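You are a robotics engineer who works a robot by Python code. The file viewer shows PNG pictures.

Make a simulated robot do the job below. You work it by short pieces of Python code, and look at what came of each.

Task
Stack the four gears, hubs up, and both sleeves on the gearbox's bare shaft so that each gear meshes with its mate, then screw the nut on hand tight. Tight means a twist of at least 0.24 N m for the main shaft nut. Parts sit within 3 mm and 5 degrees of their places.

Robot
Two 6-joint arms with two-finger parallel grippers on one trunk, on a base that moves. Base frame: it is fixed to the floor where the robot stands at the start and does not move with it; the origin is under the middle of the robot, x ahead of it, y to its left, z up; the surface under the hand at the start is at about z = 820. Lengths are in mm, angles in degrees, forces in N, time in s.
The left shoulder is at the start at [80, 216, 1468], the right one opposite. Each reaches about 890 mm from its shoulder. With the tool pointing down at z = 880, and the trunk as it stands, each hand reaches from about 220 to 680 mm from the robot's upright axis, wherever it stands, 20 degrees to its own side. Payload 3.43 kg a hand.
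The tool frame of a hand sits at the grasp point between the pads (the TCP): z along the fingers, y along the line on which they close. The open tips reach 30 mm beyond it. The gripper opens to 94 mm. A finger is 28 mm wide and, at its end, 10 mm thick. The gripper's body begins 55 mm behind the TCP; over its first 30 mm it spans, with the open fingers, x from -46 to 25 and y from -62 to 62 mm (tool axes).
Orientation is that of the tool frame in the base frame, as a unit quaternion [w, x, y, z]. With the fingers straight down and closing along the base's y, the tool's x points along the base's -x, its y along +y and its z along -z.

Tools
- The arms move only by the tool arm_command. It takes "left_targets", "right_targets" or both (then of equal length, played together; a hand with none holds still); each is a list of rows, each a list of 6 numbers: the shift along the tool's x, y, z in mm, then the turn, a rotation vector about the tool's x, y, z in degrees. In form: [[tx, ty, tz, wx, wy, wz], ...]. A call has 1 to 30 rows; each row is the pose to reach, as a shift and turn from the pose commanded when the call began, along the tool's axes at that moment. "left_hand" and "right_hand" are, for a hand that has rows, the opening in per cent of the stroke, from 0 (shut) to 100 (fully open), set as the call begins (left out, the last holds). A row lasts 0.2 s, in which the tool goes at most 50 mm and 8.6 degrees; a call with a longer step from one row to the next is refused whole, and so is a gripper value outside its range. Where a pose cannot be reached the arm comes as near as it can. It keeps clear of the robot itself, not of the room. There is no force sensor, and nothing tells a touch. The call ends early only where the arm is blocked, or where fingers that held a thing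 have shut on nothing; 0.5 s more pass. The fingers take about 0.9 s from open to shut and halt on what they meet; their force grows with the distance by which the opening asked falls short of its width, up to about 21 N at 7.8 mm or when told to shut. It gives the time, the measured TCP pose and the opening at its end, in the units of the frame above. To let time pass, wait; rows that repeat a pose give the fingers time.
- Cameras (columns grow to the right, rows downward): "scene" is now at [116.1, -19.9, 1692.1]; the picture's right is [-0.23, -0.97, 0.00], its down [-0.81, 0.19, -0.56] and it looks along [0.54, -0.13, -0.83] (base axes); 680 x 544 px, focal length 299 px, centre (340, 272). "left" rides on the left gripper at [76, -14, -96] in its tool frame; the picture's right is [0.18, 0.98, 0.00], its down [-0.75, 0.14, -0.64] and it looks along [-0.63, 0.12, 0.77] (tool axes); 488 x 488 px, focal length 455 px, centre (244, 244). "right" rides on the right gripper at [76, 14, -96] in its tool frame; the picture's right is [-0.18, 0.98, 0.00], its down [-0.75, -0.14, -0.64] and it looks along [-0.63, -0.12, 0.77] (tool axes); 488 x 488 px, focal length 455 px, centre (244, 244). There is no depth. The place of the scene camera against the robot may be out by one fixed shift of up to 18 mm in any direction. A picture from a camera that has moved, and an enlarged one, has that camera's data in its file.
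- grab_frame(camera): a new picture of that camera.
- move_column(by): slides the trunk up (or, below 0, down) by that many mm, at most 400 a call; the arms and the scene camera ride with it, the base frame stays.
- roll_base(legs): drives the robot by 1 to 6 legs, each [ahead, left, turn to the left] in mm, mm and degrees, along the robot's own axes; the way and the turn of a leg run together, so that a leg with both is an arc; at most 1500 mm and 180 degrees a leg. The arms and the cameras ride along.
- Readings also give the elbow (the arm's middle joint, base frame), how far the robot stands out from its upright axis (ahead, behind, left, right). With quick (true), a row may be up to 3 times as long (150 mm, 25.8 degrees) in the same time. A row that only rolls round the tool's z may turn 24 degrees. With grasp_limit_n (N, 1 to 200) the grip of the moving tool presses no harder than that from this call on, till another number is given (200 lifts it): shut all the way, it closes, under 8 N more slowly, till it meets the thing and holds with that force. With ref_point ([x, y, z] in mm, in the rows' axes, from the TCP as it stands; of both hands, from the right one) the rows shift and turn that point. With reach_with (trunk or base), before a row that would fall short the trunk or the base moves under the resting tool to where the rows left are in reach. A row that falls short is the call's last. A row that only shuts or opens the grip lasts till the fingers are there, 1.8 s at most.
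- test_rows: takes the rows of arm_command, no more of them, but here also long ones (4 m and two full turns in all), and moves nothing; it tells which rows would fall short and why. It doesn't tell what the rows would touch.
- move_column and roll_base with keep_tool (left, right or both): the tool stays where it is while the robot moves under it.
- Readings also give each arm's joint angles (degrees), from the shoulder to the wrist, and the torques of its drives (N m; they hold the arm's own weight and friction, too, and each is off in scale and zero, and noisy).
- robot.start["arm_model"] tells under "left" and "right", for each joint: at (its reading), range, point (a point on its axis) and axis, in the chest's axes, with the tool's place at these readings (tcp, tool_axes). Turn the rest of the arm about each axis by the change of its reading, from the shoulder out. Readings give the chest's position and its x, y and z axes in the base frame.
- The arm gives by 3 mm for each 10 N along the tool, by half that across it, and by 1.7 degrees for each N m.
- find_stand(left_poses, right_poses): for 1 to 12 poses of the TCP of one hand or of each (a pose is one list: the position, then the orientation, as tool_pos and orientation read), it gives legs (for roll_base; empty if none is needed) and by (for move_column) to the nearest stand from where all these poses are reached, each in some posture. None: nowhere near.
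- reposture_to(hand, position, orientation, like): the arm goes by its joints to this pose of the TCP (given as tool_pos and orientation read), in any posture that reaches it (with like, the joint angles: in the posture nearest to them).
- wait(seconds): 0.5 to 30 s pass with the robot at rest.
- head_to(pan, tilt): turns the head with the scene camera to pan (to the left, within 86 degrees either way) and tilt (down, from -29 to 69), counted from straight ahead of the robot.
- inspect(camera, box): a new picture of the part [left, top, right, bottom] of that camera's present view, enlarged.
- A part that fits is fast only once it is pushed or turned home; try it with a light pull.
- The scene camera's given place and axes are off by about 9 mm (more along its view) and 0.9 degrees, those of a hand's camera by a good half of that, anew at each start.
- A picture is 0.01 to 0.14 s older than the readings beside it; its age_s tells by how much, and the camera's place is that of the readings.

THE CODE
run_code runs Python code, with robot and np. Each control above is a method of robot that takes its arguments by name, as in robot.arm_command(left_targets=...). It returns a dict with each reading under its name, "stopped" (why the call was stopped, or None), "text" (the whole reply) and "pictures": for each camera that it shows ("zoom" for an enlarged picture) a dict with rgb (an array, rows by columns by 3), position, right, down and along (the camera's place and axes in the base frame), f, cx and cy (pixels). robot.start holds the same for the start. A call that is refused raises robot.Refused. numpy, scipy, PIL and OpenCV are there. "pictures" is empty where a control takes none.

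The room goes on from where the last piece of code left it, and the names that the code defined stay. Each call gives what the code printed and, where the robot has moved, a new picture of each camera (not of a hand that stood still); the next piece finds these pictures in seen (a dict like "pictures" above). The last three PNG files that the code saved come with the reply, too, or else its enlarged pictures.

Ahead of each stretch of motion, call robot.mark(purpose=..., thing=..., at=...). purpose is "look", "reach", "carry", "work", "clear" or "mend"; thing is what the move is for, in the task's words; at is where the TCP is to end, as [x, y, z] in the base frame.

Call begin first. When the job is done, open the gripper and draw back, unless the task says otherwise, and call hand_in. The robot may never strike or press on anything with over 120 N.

Request:
begin()

```text
The code runs in /workdir/runs/start0.
time_s: 0.0
left_tool_pos: [562.0, 180.5, 999.4]
left_orientation: [0.0, 0.0, 1.0, -0.001]
left_width: 94.0
left_joint angles: [-4.2, 21.9, 0.0, 85.6, 0.0, -107.5, 4.2]
left_joint torques: [1.37, 15.11, 0.33, 6.37, -0.01, -0.03, 0.11]
left_elbow: [248.7, 201.9, 1147.5]
right_tool_pos: [449.7, -326.9, 999.8]
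right_orientation: [0.0, -0.001, 1.0, 0.0]
right_width: 94.0
right_joint angles: [16.8, 6.9, 0.0, 106.6, 0.0, -113.5, -16.8]
right_joint torques: [0.3, 10.93, -0.68, 6.47, -0.03, 0.01, 0.07]
right_elbow: [155.9, -237.3, 1113.0]
trunk travel left (down, up): [-799.0, 41.0]
robot x, y, heading: [0.4, 2.0, 0.2]
stands out: [608.0, 332.0, 304.0, 389.0]
chest position: [0.6, -1.2, 1466.6]
chest axes: [[1.0, 0.0, -0.0002], [0.0, 1.0, 0.0], [0.0002, 0.0, 1.0]]
head pan, tilt: [-13.0, 56.2]
at 0 s; pictures: scene, right, left
```

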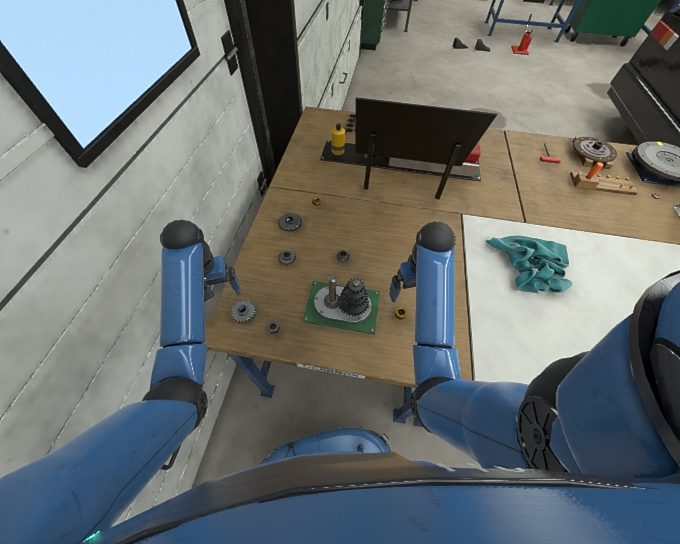

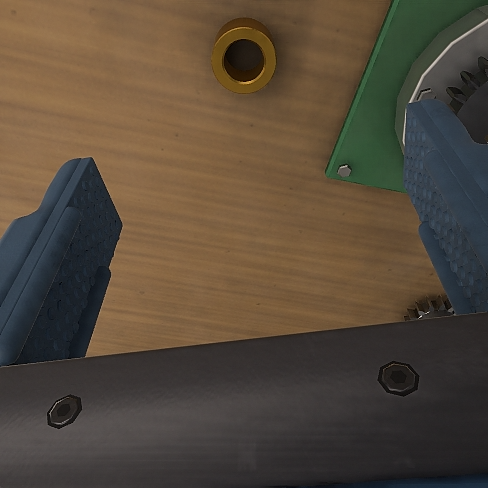

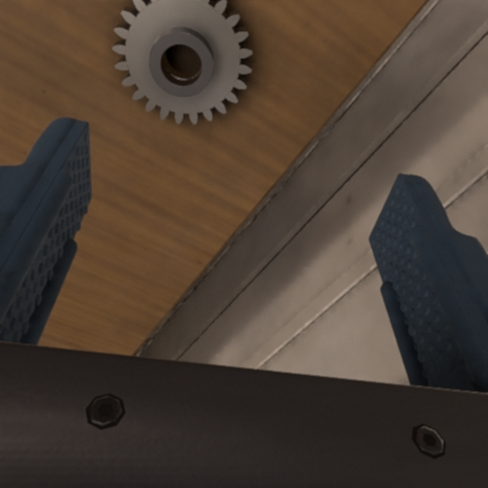

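```python
print(robot.start.keys())
for k,v in robot.start.items():
    if k not in('pictures',): print(k, v)
for c,p in robot.start['pictures'].items():
    print(c,{k:v for k,v in p.items() if k!='rgb'})
r=robot.inspect(camera='scene',box=[210,180,430,356])
print(r['text'])
r2=robot.inspect(camera='scene',box=[295,260,390,340])
print({k:v for k,v in r2['pictures']['zoom'].items() if k!='rgb'}, r2['pictures']['zoom']['rgb'].shape)
```

```text
dict_keys(['stopped', 'text', 'time_s', 'left_tool_pos', 'left_orientation', 'left_width', 'left_joint angles', 'left_joint torques', 'left_elbow', 'right_tool_pos', 'right_orientation', 'right_width', 'right_joint angles', 'right_joint torques', 'right_elbow', 'trunk travel left (down, up)', 'robot x, y, heading', 'stands out', 'chest position', 'chest axes', 'head pan, tilt', 'pictures', 'arm_model'])
stopped None
text time_s: 0.0
left_tool_pos: [562.0, 180.5, 999.4]
left_orientation: [0.0, 0.0, 1.0, -0.001]
left_width: 94.0
left_joint angles: [-4.2, 21.9, 0.0, 85.6, 0.0, -107.5, 4.2]
left_joint torques: [1.37, 15.11, 0.33, 6.37, -0.01, -0.03, 0.11]
left_elbow: [248.7, 201.9, 1147.5]
right_tool_pos: [449.7, -326.9, 999.8]
right_orientation: [0.0, -0.001, 1.0, 0.0]
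right_width: 94.0
right_joint angles: [16.8, 6.9, 0.0, 106.6, 0.0, -113.5, -16.8]
right_joint torques: [0.3, 10.93, -0.68, 6.47, -0.03, 0.01, 0.07]
right_elbow: [155.9, -237.3, 1113.0]
trunk travel left (down, up): [-799.0, 41.0]
robot x, y, heading: [0.4, 2.0, 0.2]
stands out: [608.0, 332.0, 304.0, 389.0]
chest position: [0.6, -1.2, 1466.6]
chest axes: [[1.0, 0.0, -0.0002], [0.0, 1.0, 0.0], [0.0002, 0.0, 1.0]]
head pan, tilt: [-13.0, 56.2]
time_s 0.0
left_tool_pos [562.0, 180.5, 999.4]
left_orientation [0.0, 0.0, 1.0, -0.001]
left_width 94.0
left_joint angles [-4.2, 21.9, 0.0, 85.6, 0.0, -107.5, 4.2]
left_joint torques [1.37, 15.11, 0.33, 6.37, -0.01, -0.03, 0.11]
left_elbow [248.7, 201.9, 1147.5]
right_tool_pos [449.7, -326.9, 999.8]
right_orientation [0.0, -0.001, 1.0, 0.0]
right_width 94.0
right_joint angles [16.8, 6.9, 0.0, 106.6, 0.0, -113.5, -16.8]
right_joint torques [0.3, 10.93, -0.68, 6.47, -0.03, 0.01, 0.07]
right_elbow [155.9, -237.3, 1113.0]
trunk travel left (down, up) [-799.0, 41.0]
robot x, y, heading [0.4, 2.0, 0.2]
stands out [608.0, 332.0, 304.0, 389.0]
chest position [0.6, -1.2, 1466.6]
chest axes [[1.0, 0.0, -0.0002], [0.0, 1.0, 0.0], [0.0002, 0.0, 1.0]]
head pan, tilt [-13.0, 56.2]
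arm_model {'left': {'at': [-4.18, 21.86, 0.0, 85.59, 0.0, -107.45, 4.18], 'range': [[-107.0, 107.0], [-66.0, 124.0], [0.0, 0.0], [2.0, 147.0], [-164.0, 164.0], [-115.0, 115.0], [-172.0, 172.0]], 'point': [[79.6, 215.7, 102.1], [79.7, 215.7, 0.2], [120.1, 212.7, -100.7], [248.6, 203.3, -322.3], [356.3, 195.4, -327.1], [561.8, 180.4, -262.3], [561.8, 180.4, -332.3]], 'axis': [[-0.0002, 0.0, 1.0], [-0.0729, -0.9973, 0.0], [0.0, 0.0, 0.0], [-0.0729, -0.9973, 0.0], [-0.9513, 0.0695, -0.3002], [-0.0729, -0.9973, 0.0], [-0.0003, 0.0, 1.0]], 'slides': [False, False, False, False, False, False, False], 'tcp': [561.8, 180.4, -467.3], 'tool_axes': [[-1.0, 0.0, -0.0003], [0.0, 1.0, 0.0], [0.0003, 0.0, -1.0]]}, 'right': {'at': [16.81, 6.91, 0.0, 106.59, 0.0, -113.5, -16.81], 'range': [[-107.0, 107.0], [-66.0, 124.0], [0.0, 0.0], [2.0, 147.0], [-164.0, 164.0], [-115.0, 115.0], [-172.0, 172.0]], 'point': [[79.6, -215.6, 102.1], [79.7, -215.6, 0.2], [92.2, -219.4, -107.7], [156.7, -238.8, -355.1], [260.0, -270.0, -348.5], [449.6, -327.3, -262.4], [449.6, -327.3, -332.4]], 'axis': [[0.0002, 0.0, -1.0], [-0.2891, -0.9573, 0.0], [0.0, 0.0, 0.0], [-0.2891, -0.9573, 0.0], [0.8778, -0.2652, 0.3989], [-0.2892, -0.9573, 0.0], [0.0001, -0.0001, -1.0]], 'slides': [False, False, False, False, False, False, False], 'tcp': [449.6, -327.3, -467.4], 'tool_axes': [[-1.0, 0.0, -0.0001], [0.0, 1.0, -0.0001], [0.0001, -0.0001, -1.0]]}}
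scene {'position': array([ 116.1,  -19.9, 1692.1]), 'right': array([-0.2256, -0.9742,  0.    ]), 'down': array([-0.8096,  0.1874, -0.5563]), 'along': array([ 0.542 , -0.1255, -0.831 ]), 'f': 298.6, 'cx': 340.0, 'cy': 272.0, 'age_s': 0.029}
right {'position': array([ 374.1, -313.7, 1095.6]), 'right': array([ 0.1849,  0.9828, -0.0013]), 'down': array([ 0.754 , -0.141 ,  0.6416]), 'along': array([ 0.6304, -0.1196, -0.767 ]), 'f': 455.3, 'cx': 244.0, 'cy': 244.0, 'age_s': 0.027}
left {'position': array([ 486.2,  164.9, 1094.7]), 'right': array([-1.842e-01,  9.829e-01, -4.000e-04]), 'down': array([0.7539, 0.1415, 0.6416]), 'along': array([ 0.6306,  0.118 , -0.7671]), 'f': 455.3, 'cx': 244.0, 'cy': 244.0, 'age_s': 0.031}
3.09 times; it has an f, cx and cy of its own
{'position': array([ 116.1,  -19.9, 1692.1]), 'right': array([-0.2256, -0.9742,  0.    ]), 'down': array([-0.8096,  0.1874, -0.5563]), 'along': array([ 0.542 , -0.1255, -0.831 ]), 'f': 2030.7, 'cx': 323.0, 'cy': 81.6, 'age_s': 0.029} (544, 680, 3)
at 0 s; pictures: 002_zoom.png, 003_zoom.png
```

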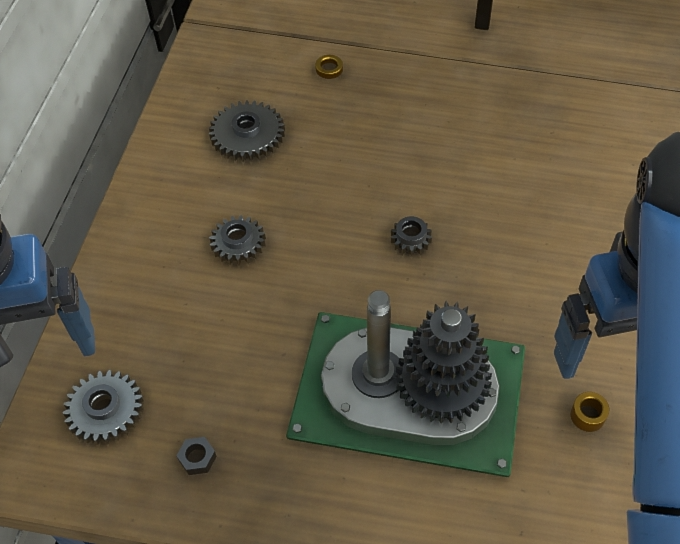

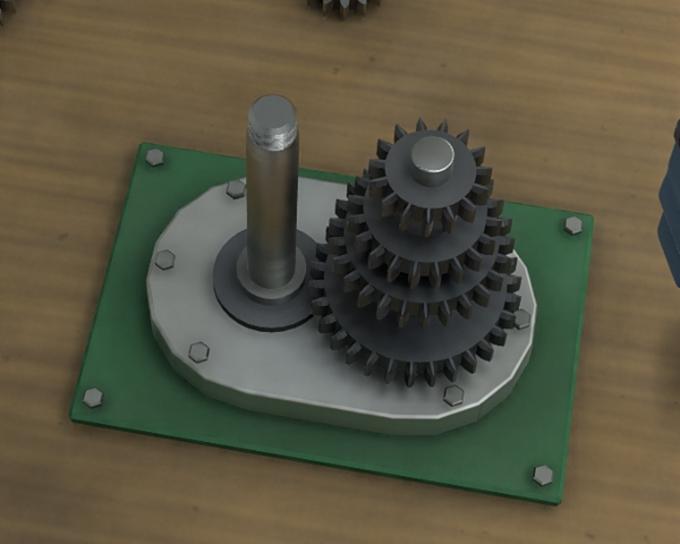

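```python
from PIL import Image
import cv2, os
Z={}
def zoom(cam,box,name):
    r=robot.inspect(camera=cam,box=box)
    p=r['pictures']['zoom']; Z[name]=p
    return p
def save(a,name): Image.fromarray(np.ascontiguousarray(a)).save(name)
def cbox(cx,cy,w=50): return [cx-w/2,cy-w*0.4,cx+w/2,cy+w*0.4]
cs={'g1':(343,256),'g2':(287,257.5),'g3':(243,311),'g4':(290,222),'s1':(316,202),'s2':(401,313),'nut':(273,327),'box':(345,297)}
for k,(x,y) in cs.items():
    p=zoom('scene',[int(v) for v in cbox(x,y,40 if k!='box' else 60)],k)
    print(k,p['f'],p['cx'],p['cy'],p['rgb'].shape)
save(np.vstack([np.hstack([Z['g1']['rgb'],Z['g2']['rgb']]),np.hstack([Z['g3']['rgb'],Z['g4']['rgb']])]),'a.png')
save(np.vstack([np.hstack([Z['s1']['rgb'],Z['s2']['rgb']]),np.hstack([Z['nut']['rgb'],Z['box']['rgb']])]),'b.png')
print(os.listdir('.'))
```

```text
g1 4778.1 292.0 528.0 (544, 680, 3)
g2 4778.1 1188.0 512.0 (544, 680, 3)
g3 4778.1 1892.0 -352.0 (544, 680, 3)
g4 4778.1 1140.0 1072.0 (544, 680, 3)
s1 4778.1 724.0 1392.0 (544, 680, 3)
s2 4778.1 -636.0 -384.0 (544, 680, 3)
nut 4778.1 1412.0 -608.0 (544, 680, 3)
box 3384.5 283.3 -11.3 (544, 680, 3)
['now.json', '.link', '.new', 'a.png', '.mark', '.shown', 'printed.txt', 'pics', 'b.png']
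at 0 s; pictures: a.png, b.png
```

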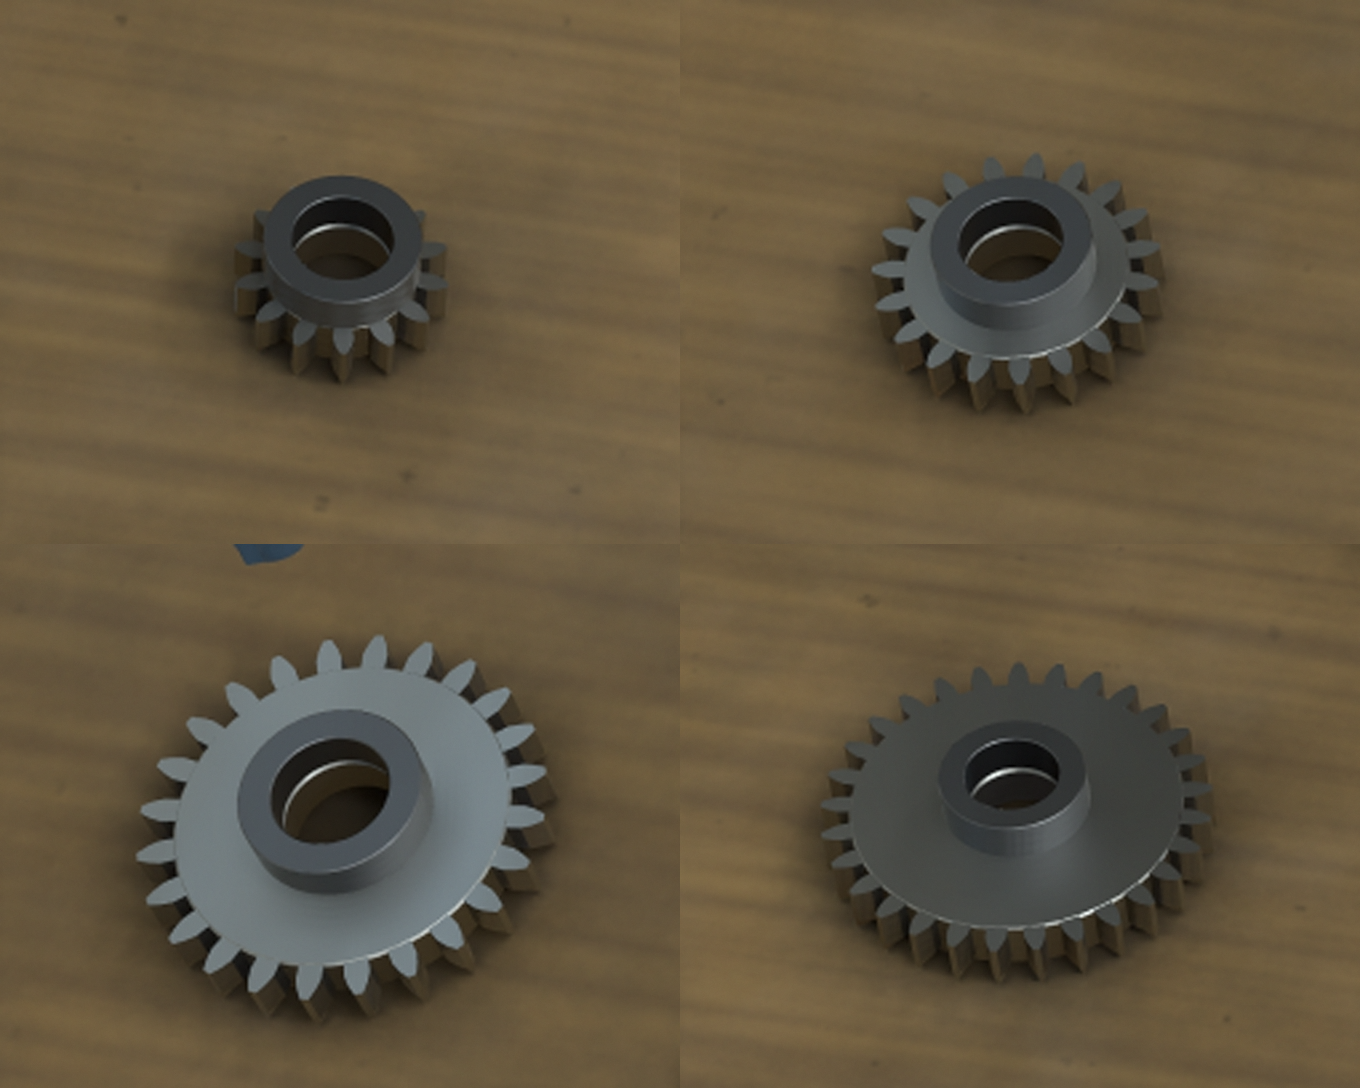

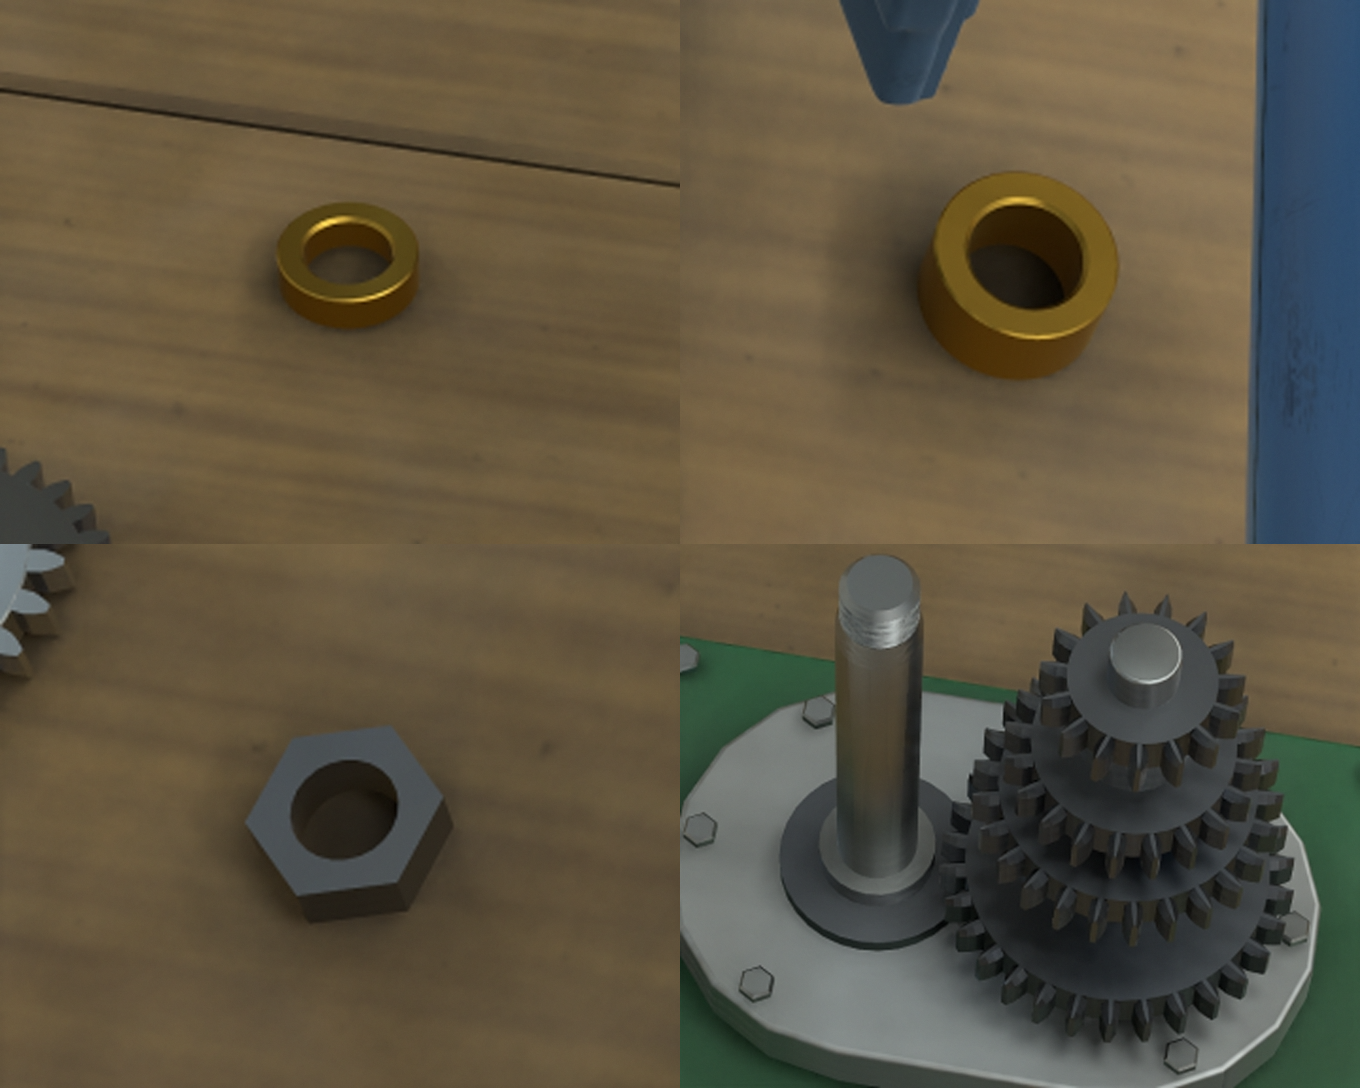

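```python
np.set_printoptions(precision=2,suppress=True,linewidth=160)
def ray(p,u,v):
    d=np.array(p['along'])+(u-p['cx'])/p['f']*np.array(p['right'])+(v-p['cy'])/p['f']*np.array(p['down'])
    return np.array(p['position'],float),d
def bp(p,u,v,z):
    o,d=ray(p,u,v); return o+d*(z-o[2])/d[2]
def proj(p,X):
    X=np.asarray(X,float)-np.array(p['position'])
    w=X@np.array(p['along'])
    return np.stack([p['cx']+p['f']*(X@np.array(p['right']))/w,p['cy']+p['f']*(X@np.array(p['down']))/w],-1)
for k,(u,v,z,l,r) in {'g1':(343,238,840,264,422),'g2':(331,240,840,250,412),'g3':(331,246,840,237,425),'g4':(332,229,840,258,406),'s1':(348,252,830,277,419),'s2':(346,255,840,253,439),'nut':(345,265,833,291,399)}.items():
    print(k,bp(Z[k],u,v,z),np.linalg.norm(bp(Z[k],l,v,z)-bp(Z[k],r,v,z)))
print('base',bp(Z['box'],197,300,845),[bp(Z['box'],200,42,z) for z in (960,970,980,990,1000)])
p=zoom('left',[100,0,270,170],'L0'); p=zoom('right',[194,5,294,105],'R0'); p=zoom('right',[298,0,488,190],'R0b')
print(p['rgb'].shape)
```

```text
g1 [ 745.34 -177.31  840.  ] 35.34247500181271
g2 [786.15  21.21 840.  ] 36.142214533431776
g3 [602.76 184.67 840.  ] 37.22558240810269
g4 [956.73 -12.72 840.  ] 36.01407729309901
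s1 [1045.66 -135.4   830.  ] 36.69077809254379
s2 [ 480.66 -302.86  840.  ] 36.63538969145585
nut [525.51  96.43 833.  ] 20.820414002209343
base [ 570.57 -100.01  845.  ] [array([ 582.34, -105.83,  960.  ]), array([ 575.97, -104.66,  970.  ]), array([ 569.6 , -103.49,  980.  ]), array([ 563.23, -102.31,  990.  ]), array([ 556.86, -101.14, 1000.  ])]
(488, 488, 3)
at 0 s; pictures: 012_zoom.png, 013_zoom.png, 014_zoom.png
```

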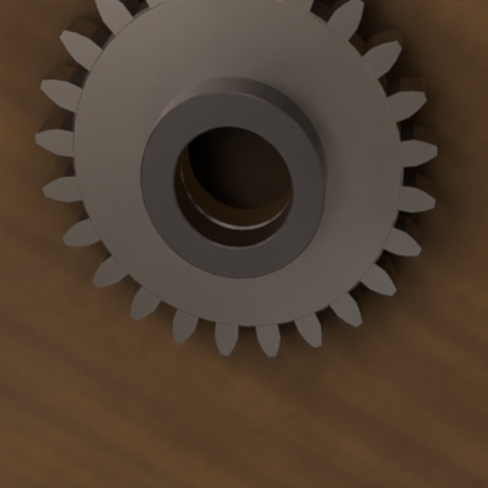

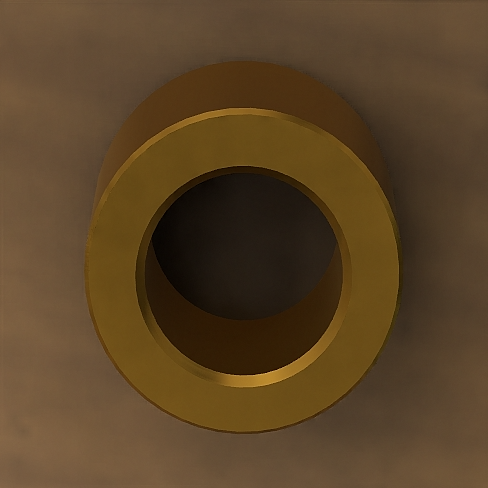

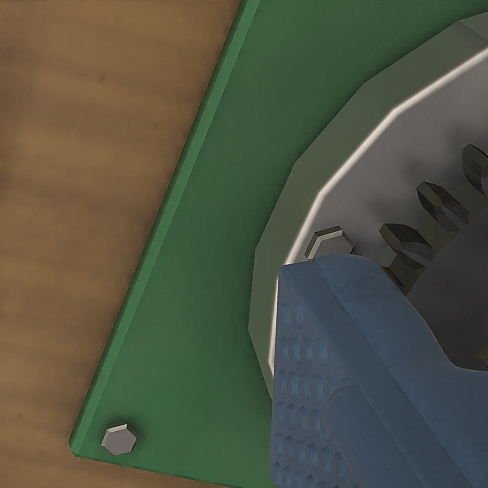

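```python
p=zoom('scene',[370,240,460,312],'gripR'); p=zoom('scene',[175,235,265,307],'gripL'); p=zoom('scene',[190,320,450,528],'base')
S=robot.start['pictures']['scene']
for uv in [(207,347),(300,366),(413,387),(305,108),(269,187)]: print(uv,bp(S,*uv,820))
for uv in [(267,394),(404,420)]: print('leg',bp(S,*uv,0))
for z in (150,250,350): print('base front',bp(S,330,429,z))
```

```text
(207, 347) [510.62 299.47 820.  ]
(300, 366) [391.18  35.57 820.  ]
(413, 387) [ 262.15 -263.11  820.  ]
(305, 108) [1797.52 -209.5   820.  ]
(269, 187) [1187.17   48.55  820.  ]
leg [542.   282.67   0.  ]
leg [ 257.33 -389.01    0.  ]
base front [286.13 -12.13 150.  ]
base front [275.11 -12.64 250.  ]
base front [264.08 -13.14 350.  ]
at 0 s; pictures: 015_zoom.png, 016_zoom.png, 017_zoom.png
```

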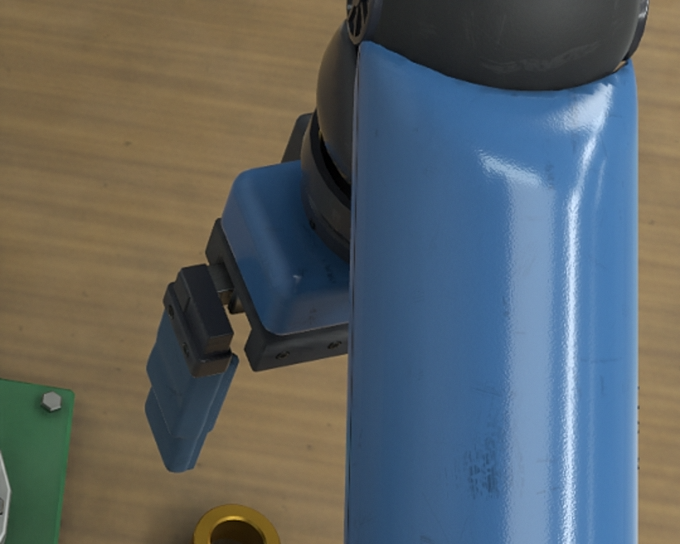

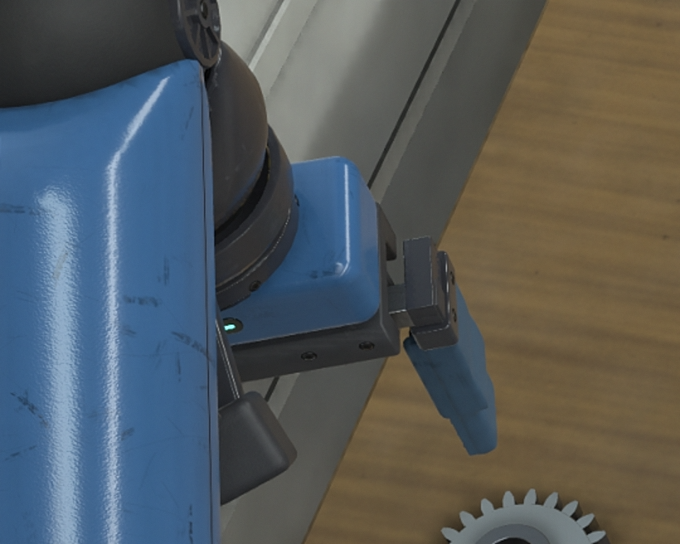

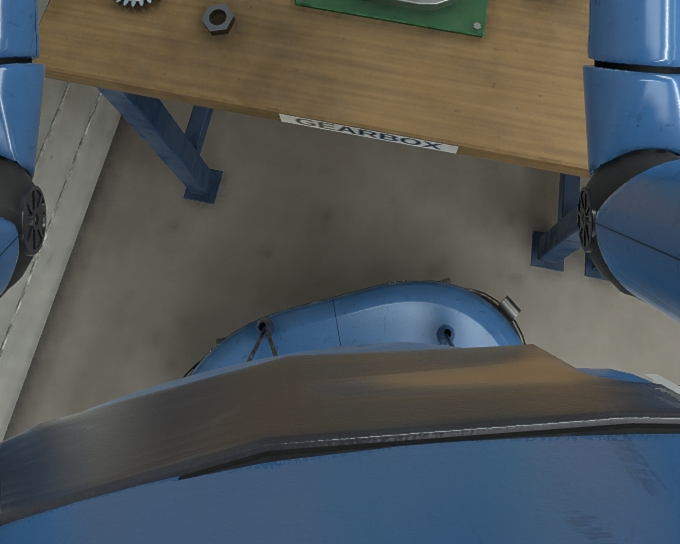

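```python
from scipy.spatial.transform import Rotation as Rot
from scipy.optimize import least_squares
R0=np.array([[-1,0,0],[0,1,0],[0,0,-1.]])
def Rz(a): return Rot.from_euler('z',a,degrees=True).as_matrix()
def Ry(a): return Rot.from_euler('y',a,degrees=True).as_matrix()
def ori(yaw=0,tilt=0):  # tilt>0: fingers lean forward (away from the camera side)
    return Rz(yaw)@Ry(-tilt)@R0
def q_of(R):
    q=Rot.from_matrix(R).as_quat(); return [float(q[3]),float(q[0]),float(q[1]),float(q[2])]
def R_of(q): return Rot.from_quat([q[1],q[2],q[3],q[0]]).as_matrix()
def pose(p,yaw=0,tilt=0): return [float(x) for x in p]+q_of(ori(yaw,tilt))
print(ori(0,30)[:,2])
P={'g1':(745,-177),'g2':(786,21),'g3':(603,185),'g4':(957,-13),'s1':(1046,-135),'s2':(481,-303),'nut':(525,96),'sh':(570,-102)}
def fs(**k):
    try:
        r=robot.find_stand(**k); return r['text']
    except robot.Refused as e: return 'REF '+str(e)
for hand in ('left','right'):
    for k in ('g1','g2','g4','s1'):
        for tilt in (0,30):
            print(hand,k,tilt,fs(**{hand+'_poses':[pose([*P[k],855],0,tilt)]}).replace('\n',' | '))
```

```text
[ 0.5   0.   -0.87]
left g1 0 legs: [[75.0, 0.0, 0.0], [0.0, 0.0, -60.0]] | by: -200.0
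left g1 30 legs: [[150.0, -75.0, 0.0]] | by: -300.0
left g2 0 legs: [[225.0, 0.0, 0.0], [0.0, 0.0, -15.0]] | by: -100.0
left g2 30 legs: [[150.0, 0.0, 0.0]] | by: -200.0
left g4 0 legs: [[225.0, 0.0, 0.0], [0.0, 0.0, -30.0]] | by: -200.0
left g4 30 legs: [[225.0, 0.0, 0.0], [0.0, 0.0, -15.0]] | by: -300.0
left s1 0 legs: None | by: None
left s1 30 legs: [[150.0, -75.0, 0.0], [0.0, 0.0, -60.0]] | by: -400.0
right g1 0 legs: [[150.0, 0.0, 0.0]] | by: -200.0
right g1 30 legs: [[75.0, 0.0, 0.0]] | by: -200.0
right g2 0 legs: [[150.0, 150.0, 0.0], [0.0, 0.0, 15.0]] | by: -200.0
right g2 30 legs: [[150.0, 75.0, 0.0]] | by: -200.0
right g4 0 legs: [[225.0, 0.0, 0.0], [0.0, 0.0, 60.0]] | by: -200.0
right g4 30 legs: [[150.0, 75.0, 0.0], [0.0, 0.0, 30.0]] | by: -300.0
right s1 0 legs: [[225.0, 0.0, 0.0], [0.0, 0.0, 60.0]] | by: -300.0
right s1 30 legs: [[225.0, 0.0, 0.0], [0.0, 0.0, 60.0]] | by: -300.0
at 0 s; pictures: scene
```

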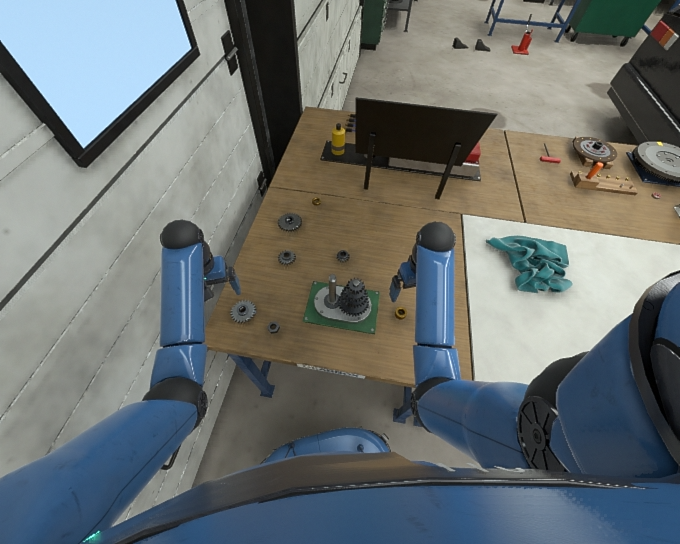

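```python
from scipy.ndimage import map_coordinates, gaussian_filter
def circ(c,r,ang,Rm=None):
    a=np.radians(ang); L=np.stack([r*np.cos(a),r*np.sin(a),0*a],-1)
    if Rm is not None: L=L@Rm.T
    return np.asarray(c,float)+L
def rect(p,c,half,res=0.2,gamma=1.0):
    # top view of the plane z=c[2]; up = +x, left = +y
    n=int(2*half/res); g=(np.arange(n)+0.5-n/2)*res
    X=np.stack([c[0]-g[:,None]+0*g[None,:],c[1]-g[None,:]+0*g[:,None],np.full((n,n),c[2])],-1)
    uv=proj(p,X)-0.5
    im=cv2.remap(p['rgb'],uv[...,0].astype('f4'),uv[...,1].astype('f4'),cv2.INTER_CUBIC)
    return (255*(im/255.)**gamma).astype('u1')
def over(p,curves,scale=2,gamma=0.7,pts=None,crop=None):
    im=(255*(p['rgb']/255.)**gamma).astype('u1'); im=cv2.resize(im,None,fx=scale,fy=scale,interpolation=cv2.INTER_CUBIC)
    cols=[(255,0,0),(0,255,0),(0,200,255),(255,255,0),(255,0,255)]
    for i,C in enumerate(curves):
        for u,v in proj(p,C)*scale-0.5:
            if abs(u)<1e4 and abs(v)<1e4: cv2.circle(im,(int(round(u*16)),int(round(v*16))),12,cols[i%5],-1,cv2.LINE_AA,4)
    if pts is not None:
        for u,v in np.asarray(pts)*scale-0.5: cv2.circle(im,(int(round(u*16)),int(round(v*16))),12,(255,255,255),-1,cv2.LINE_AA,4)
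    if crop is not None: im=im[int(crop[1]*scale):int(crop[3]*scale),int(crop[0]*scale):int(crop[2]*scale)]
    return im
A=np.arange(0,360,4.)
def avgzoom(cam,box,name,n=4):
    ims=[]
    for i in range(n):
        p=zoom(cam,box,name); ims.append(p['rgb'].astype(float))
    p=dict(p); p['rgb']=np.mean(ims,0).round().astype('u1'); Z[name]=p; return p
p=avgzoom('scene',[319,273,374,317],'box')
print(p['f'],p['cx'],p['cy'])
save(over(p,[],2,0.55),'a.png')
```

```text
3692.2 259.6 -12.4
at 0 s; pictures: a.png
```

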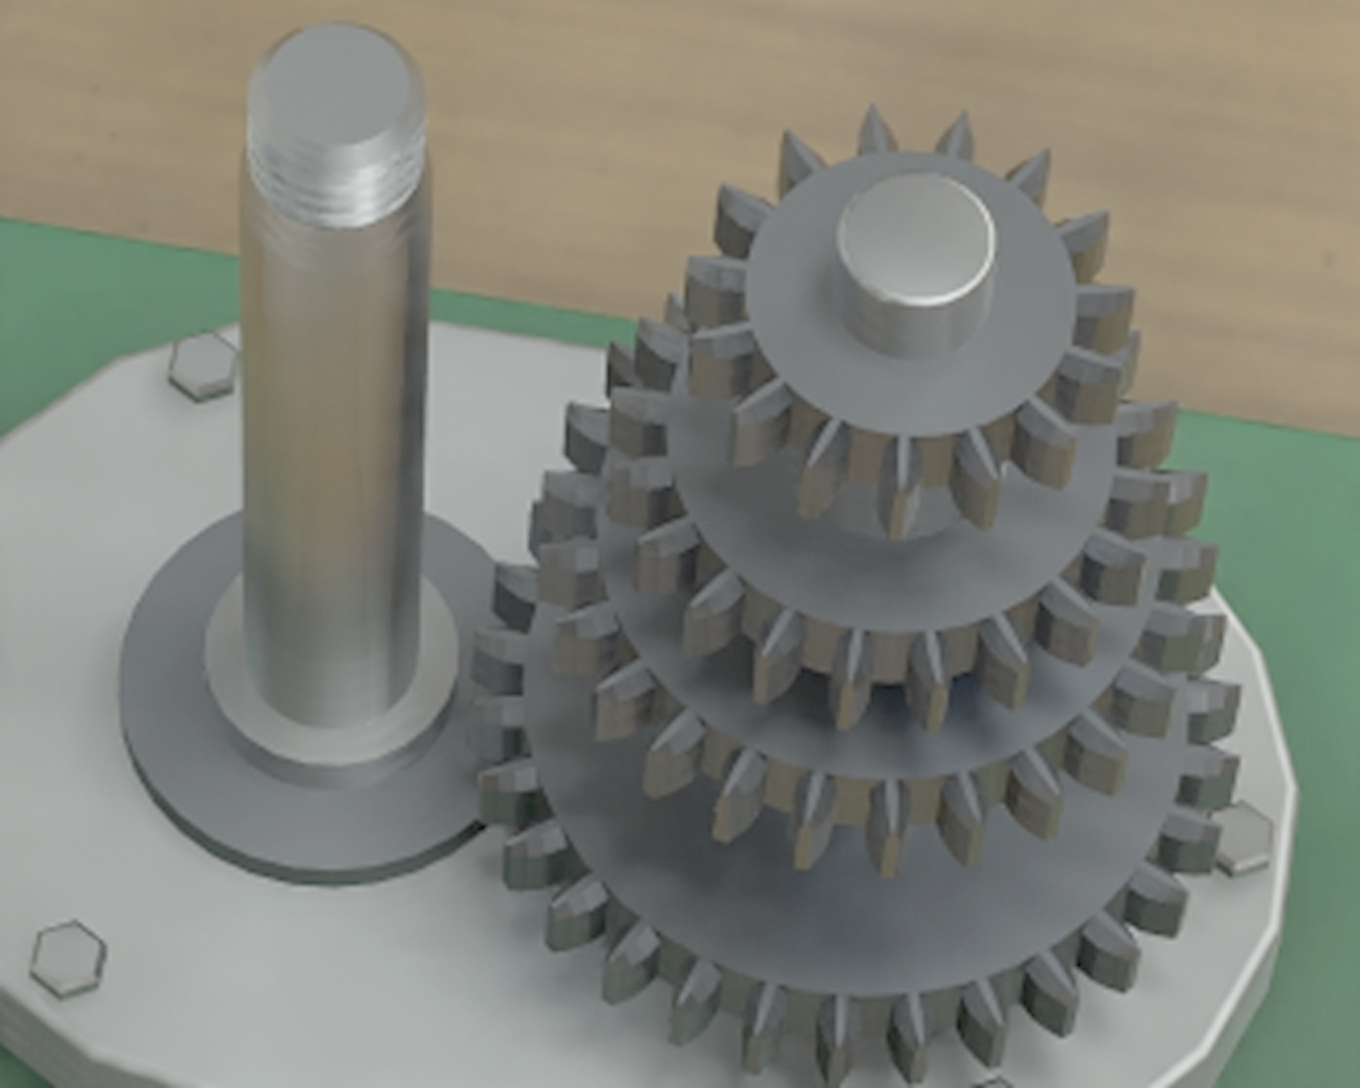

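```python
p=Z['box']
M=[[(524,690),(535,765),(590,872),(680,950),(810,991),(875,992),(950,981),(1070,920),(1150,825),(1186,710)],
[(599,530),(612,600),(660,678),(730,742),(790,768),(865,780),(925,776),(1040,728),(1120,645),(1156,570)],
[(668,440),(690,515),(740,576),(830,624),(895,632),(965,620),(1040,575),(1090,522),(1117,450)],
[(747,293),(910,152),(1077,293),(912,435),(790,388),(1032,390)],
[(838,240),(917,171),(996,240),(917,307)]]
def fitstack(p,M,z0,x0,zs,s=2):
    n=len(M)
    def res(x):
        z=[z0,*x[2:1+n]]; r=x[1+n:]
        return [np.linalg.norm(bp(p,u/s,v/s,z[i])[:2]-x[:2])-r[i] for i in range(n) for u,v in M[i]]
    f=least_squares(res,[*x0,*zs,*[20]*n]); print(f.x,np.std(f.fun)); return f.x
fitstack(p,M,860,[540,-160],[900,925,960,975])
fitstack(p,[[(205,655),(332,766),(459,655),(243,735),(422,733)],[(120,680),(330,872),(200,828),(180,545)],[(262,85),(336,23),(410,85),(336,146)],[(245,650),(332,727),(420,650)],[(248,150),(336,228),(425,150)],[(240,190),(336,270),(432,190)]],848,[570,-100],[842,980,848,965,955])
save(np.vstack([np.hstack([rect(Z['g1'],[*P['g1'],832],55,0.17,.6),rect(Z['g2'],[*P['g2'],832],55,0.17,.6)]),np.hstack([rect(Z['g3'],[*P['g3'],832],55,0.17,.6),rect(Z['g4'],[*P['g4'],832],55,0.17,.6)])]),'a.png')
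```

```text
[ 541.4  -163.5   901.98  926.33  959.14  970.85   41.87   33.83   26.78   19.25    9.21] 0.9110982644890712
[ 569.06 -101.61  842.31  982.87  848.76  967.92  960.3    16.65   29.2     8.51   11.43   10.23   11.18] 1.0638643981683649
at 0 s; pictures: a.png
```

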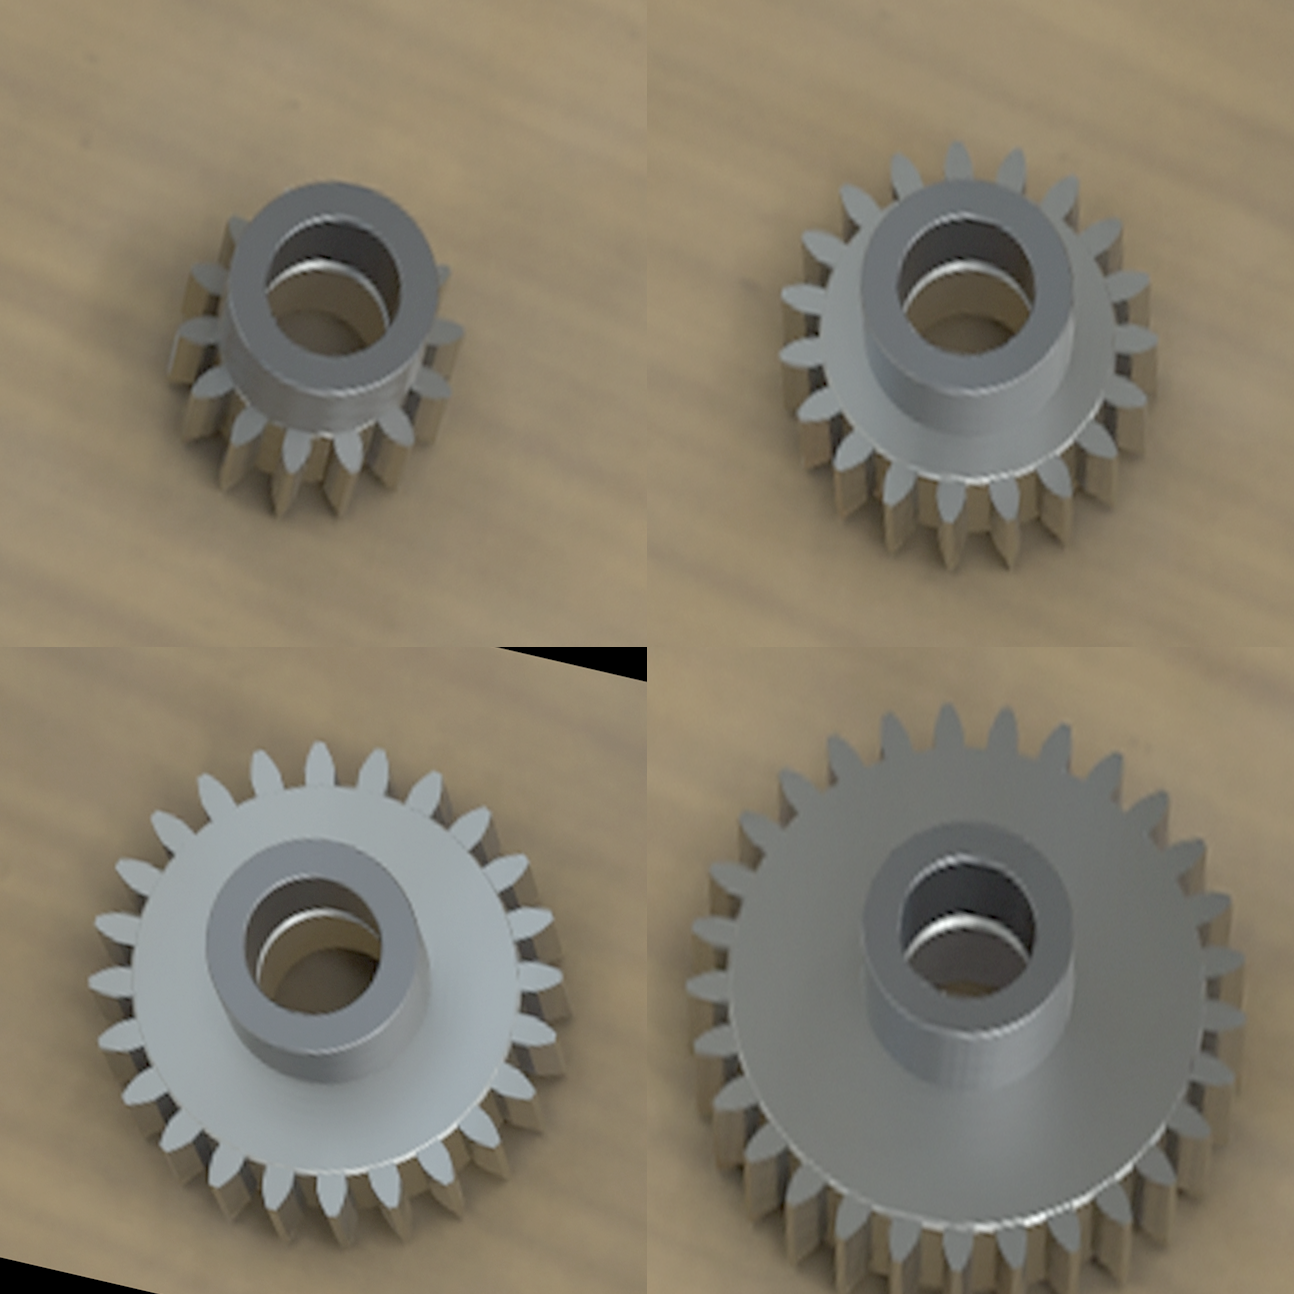

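```python
AM=robot.start['arm_model']
def fk(hand,q,all=False):
    m=AM[hand]; Rm=np.eye(3); t=np.zeros(3); pts=[]
    for i in range(7):
        ax=np.array(m['axis'][i]); pt=np.array(m['point'][i]); pts.append(Rm@pt+t)
        if not ax.any(): continue
        Ri=Rot.from_rotvec(ax/np.linalg.norm(ax)*np.radians(q[i]-m['at'][i])).as_matrix()
        t=Rm@(pt-Ri@pt)+t; Rm=Rm@Ri
    out=(Rm@np.array(m['tcp'])+t, Rm@np.array(m['tool_axes']).T)
    return out+(pts,) if all else out
IDX=[0,1,3,4,5,6]
def ik(hand,p,Rt,stand,q0=None):
    x,y,h,z=stand; Rb=Rz(h); pc=Rb.T@(np.array(p,float)-[x,y,z]); Rc=Rb.T@Rt
    m=AM[hand]; rg=np.array(m['range'])[IDX]
    def full(v): q=np.zeros(7); q[IDX]=v; return q
    def res(v):
        a,b=fk(hand,full(v)); return np.r_[a-pc,200*Rot.from_matrix(b@Rc.T).as_rotvec()]
    f=least_squares(res,np.clip(np.array(q0 if q0 is not None else m['at'])[IDX],rg[:,0]+.1,rg[:,1]-.1),bounds=(rg[:,0],rg[:,1]))
    q=full(f.x); el=Rb@fk(hand,q,True)[2][3]+[x,y,z]
    return q,round(float(np.linalg.norm(f.fun)),1),el
for st in [(210,0,-30)]:
    for hand,k,z,yaw,tilt,cz in [('left','g1',863,-60,0,1505),('left','sh',1033,-100,0,1505),('left','sh',932,-100,0,1505),('right','s2',856,0,0,1505),('right','sh',1025,30,0,1505),('left','g2',863,-60,0,1505),('left','g3',863,-60,0,1505),('left','g3',1000,-60,0,1505),('left','nut',852,-60,0,1505),('left','nut',1000,-60,0,1505),('left','g4',863,-30,0,1380),('left','s1',852,-24,20,1260),('left','sh',1020,-55,20,1400),('right','nut',852,30,0,1505)]:
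        print(hand,k,z,*ik(hand,[*P[k],z],ori(yaw,tilt),(*st,cz)))
for h in ('left','right'):
    Z[h+'_full0']=robot.start['pictures'][h]
zoom('left',[0,105,130,235],'Lf1');zoom('left',[358,160,488,290],'Lf2');zoom('right',[5,145,135,275],'Rf1');zoom('right',[358,85,488,215],'Rf2')
save(np.vstack([np.hstack([over(Z['Lf1'],[],1.5,.5),over(Z['Lf2'],[],1.5,.5)]),np.hstack([over(Z['Rf1'],[],1.5,.5),over(Z['Rf2'],[],1.5,.5)])]),'a.png')
```

```text
left g1 863 [-12.13  25.42   0.    48.03   0.   -73.47 -17.88] 0.0 [ 527.05   20.1  1193.84]
left sh 1033 [ -23.65   -5.14    0.    119.45    0.01 -114.32  -46.34] 0.0 [ 389.47  143.32 1140.96]
left sh 932 [-23.65  -7.51   0.   103.41   0.01 -95.92 -46.34] 0.0 [ 380.55  155.45 1141.09]
right s2 856 [-16.13  -4.34   0.    86.49   0.01 -82.15 -13.87] 0.0 [ 180.52 -228.8  1141.04]
right sh 1025 [ -47.33   11.17    0.     98.71    0.02 -109.88  -12.66] 0.0 [ 272.93 -194.74 1156.84]
left g2 863 [ 12.49  12.05   0.    68.12  -0.   -80.19 -42.49] 0.0 [ 493.63  113.22 1158.57]
left g3 863 [ 39.99 -19.99   0.   101.4   -0.01 -81.42 -69.99] 0.0 [ 299.23  131.46 1151.98]
left g3 1000 [  39.99  -21.14    0.    126.99   -0.01 -105.86  -69.99] 0.0 [ 292.22  130.24 1153.85]
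left nut 852 [  9.77 -30.24   0.   105.51  -0.   -75.29 -39.77] 0.0 [ 245.67  198.94 1173.47]
left nut 1000 [   9.76  -33.98    0.    134.38   -0.   -100.42  -39.77] 0.0 [ 225.71  206.31 1183.97]
left g4 863 [ 14.33  45.29   0.    36.19  -0.   -81.49 -14.33] 0.0 [ 659.93   70.32 1151.61]
left s1 852 [  6.94  61.46   0.    21.61   0.36 -63.09  -1.04] 0.0 [ 696.05   15.26 1119.65]
left sh 1020 [ -23.25  -10.28    0.    140.23    0.64 -109.98   -1.42] 0.0 [ 369.99  169.46 1037.03]
right nut 852 [-72.35  25.61   0.    45.59   0.02 -71.2   12.34] 0.0 [ 311.65  -98.43 1194.42]
at 0 s; pictures: a.png
```

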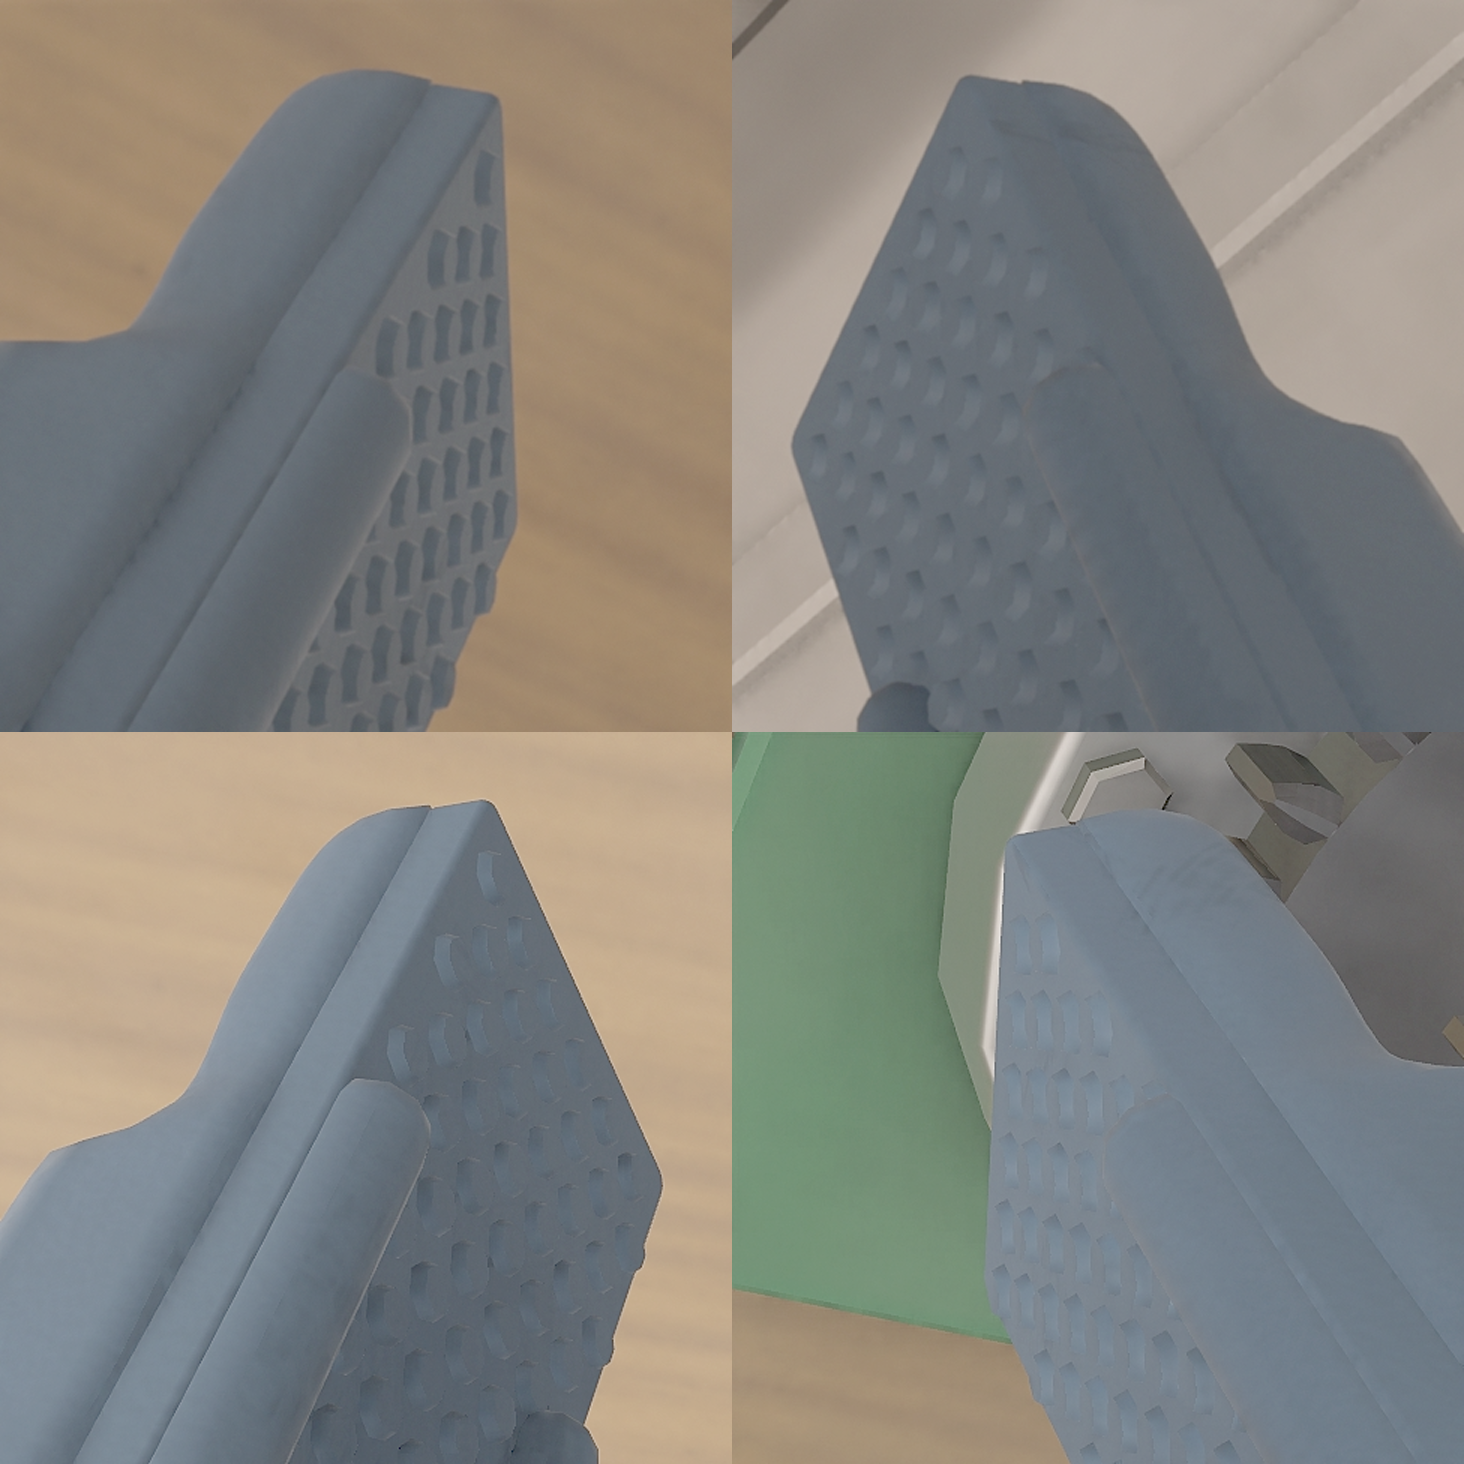

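```python
zoom('left',[75,381,135,441],'Lb1');zoom('left',[399,411,459,471],'Lb2');zoom('right',[34,382,94,442],'Rb1');zoom('right',[369,348,429,408],'Rb2')
save(np.vstack([np.hstack([over(Z['Lb1'],[],1,.5),over(Z['Lb2'],[],1,.5)]),np.hstack([over(Z['Rb1'],[],1,.5),over(Z['Rb2'],[],1,.5)])]),'a.png')
ST=robot.start
def tool(st,h): return np.array(st[h+'_tool_pos'],float),R_of(st[h+'_orientation'])
def intool(p,st,h):
    t,Rm=tool(st,h); q=dict(p); q['position']=Rm.T@(p['position']-t)
    for k in('right','down','along'): q[k]=Rm.T@p[k]
    return q
FC={'left':[('Lf1',501,96,1,-1),('Lf1',518,530,-1,-1),('Lf2',230,73,1,1),('Lf2',58,443,-1,1)],'right':[('Rf1',494,66,1,-1),('Rf1',664,448,-1,-1),('Rf2',274,104,1,1),('Rf2',253,558,-1,1)]}
np.set_printoptions(precision=4)
for h in FC:
    q=intool(Z[FC[h][0][0]],ST,h); print(h,{k:v for k,v in q.items() if k!='rgb'})
    for n,u,v,sx,sy in FC[h]: print(bp(intool(Z[n],ST,h),u/1.5,v/1.5,30))
r=robot.grab_frame(camera='left'); print(r.keys(), r['text'])
np.set_printoptions(precision=2)
```

```text
left {'position': array([ 75.8   , -15.7906, -95.2686]), 'right': array([ 0.1842,  0.9829, -0.0016]), 'down': array([-0.7539,  0.1402, -0.6419]), 'along': array([-0.6306,  0.1195,  0.7669]), 'f': 1708.9, 'cx': 915.9, 'cy': 521.8, 'age_s': 0.031}
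[ 10.2741 -49.4921  30.    ]
[-17.3646 -49.3386  30.    ]
[10.6962 46.6589 30.    ]
[-16.7028  46.7274  30.    ]
right {'position': array([ 75.5734,  13.3512, -95.8   ]), 'right': array([-0.1869,  0.9824,  0.0013]), 'down': array([-0.7537, -0.1425, -0.6416]), 'along': array([-0.6302, -0.1209,  0.767 ]), 'f': 1708.9, 'cx': 897.2, 'cy': 371.6, 'age_s': 0.027}
[ 15.6725 -46.0445  30.    ]
[-11.2926 -46.2323  30.    ]
[15.0877 49.0692 30.    ]
[-12.4682  48.9184  30.    ]
dict_keys(['stopped', 'text', 'taken', 'pictures']) taken
at 0 s; pictures: a.png
```

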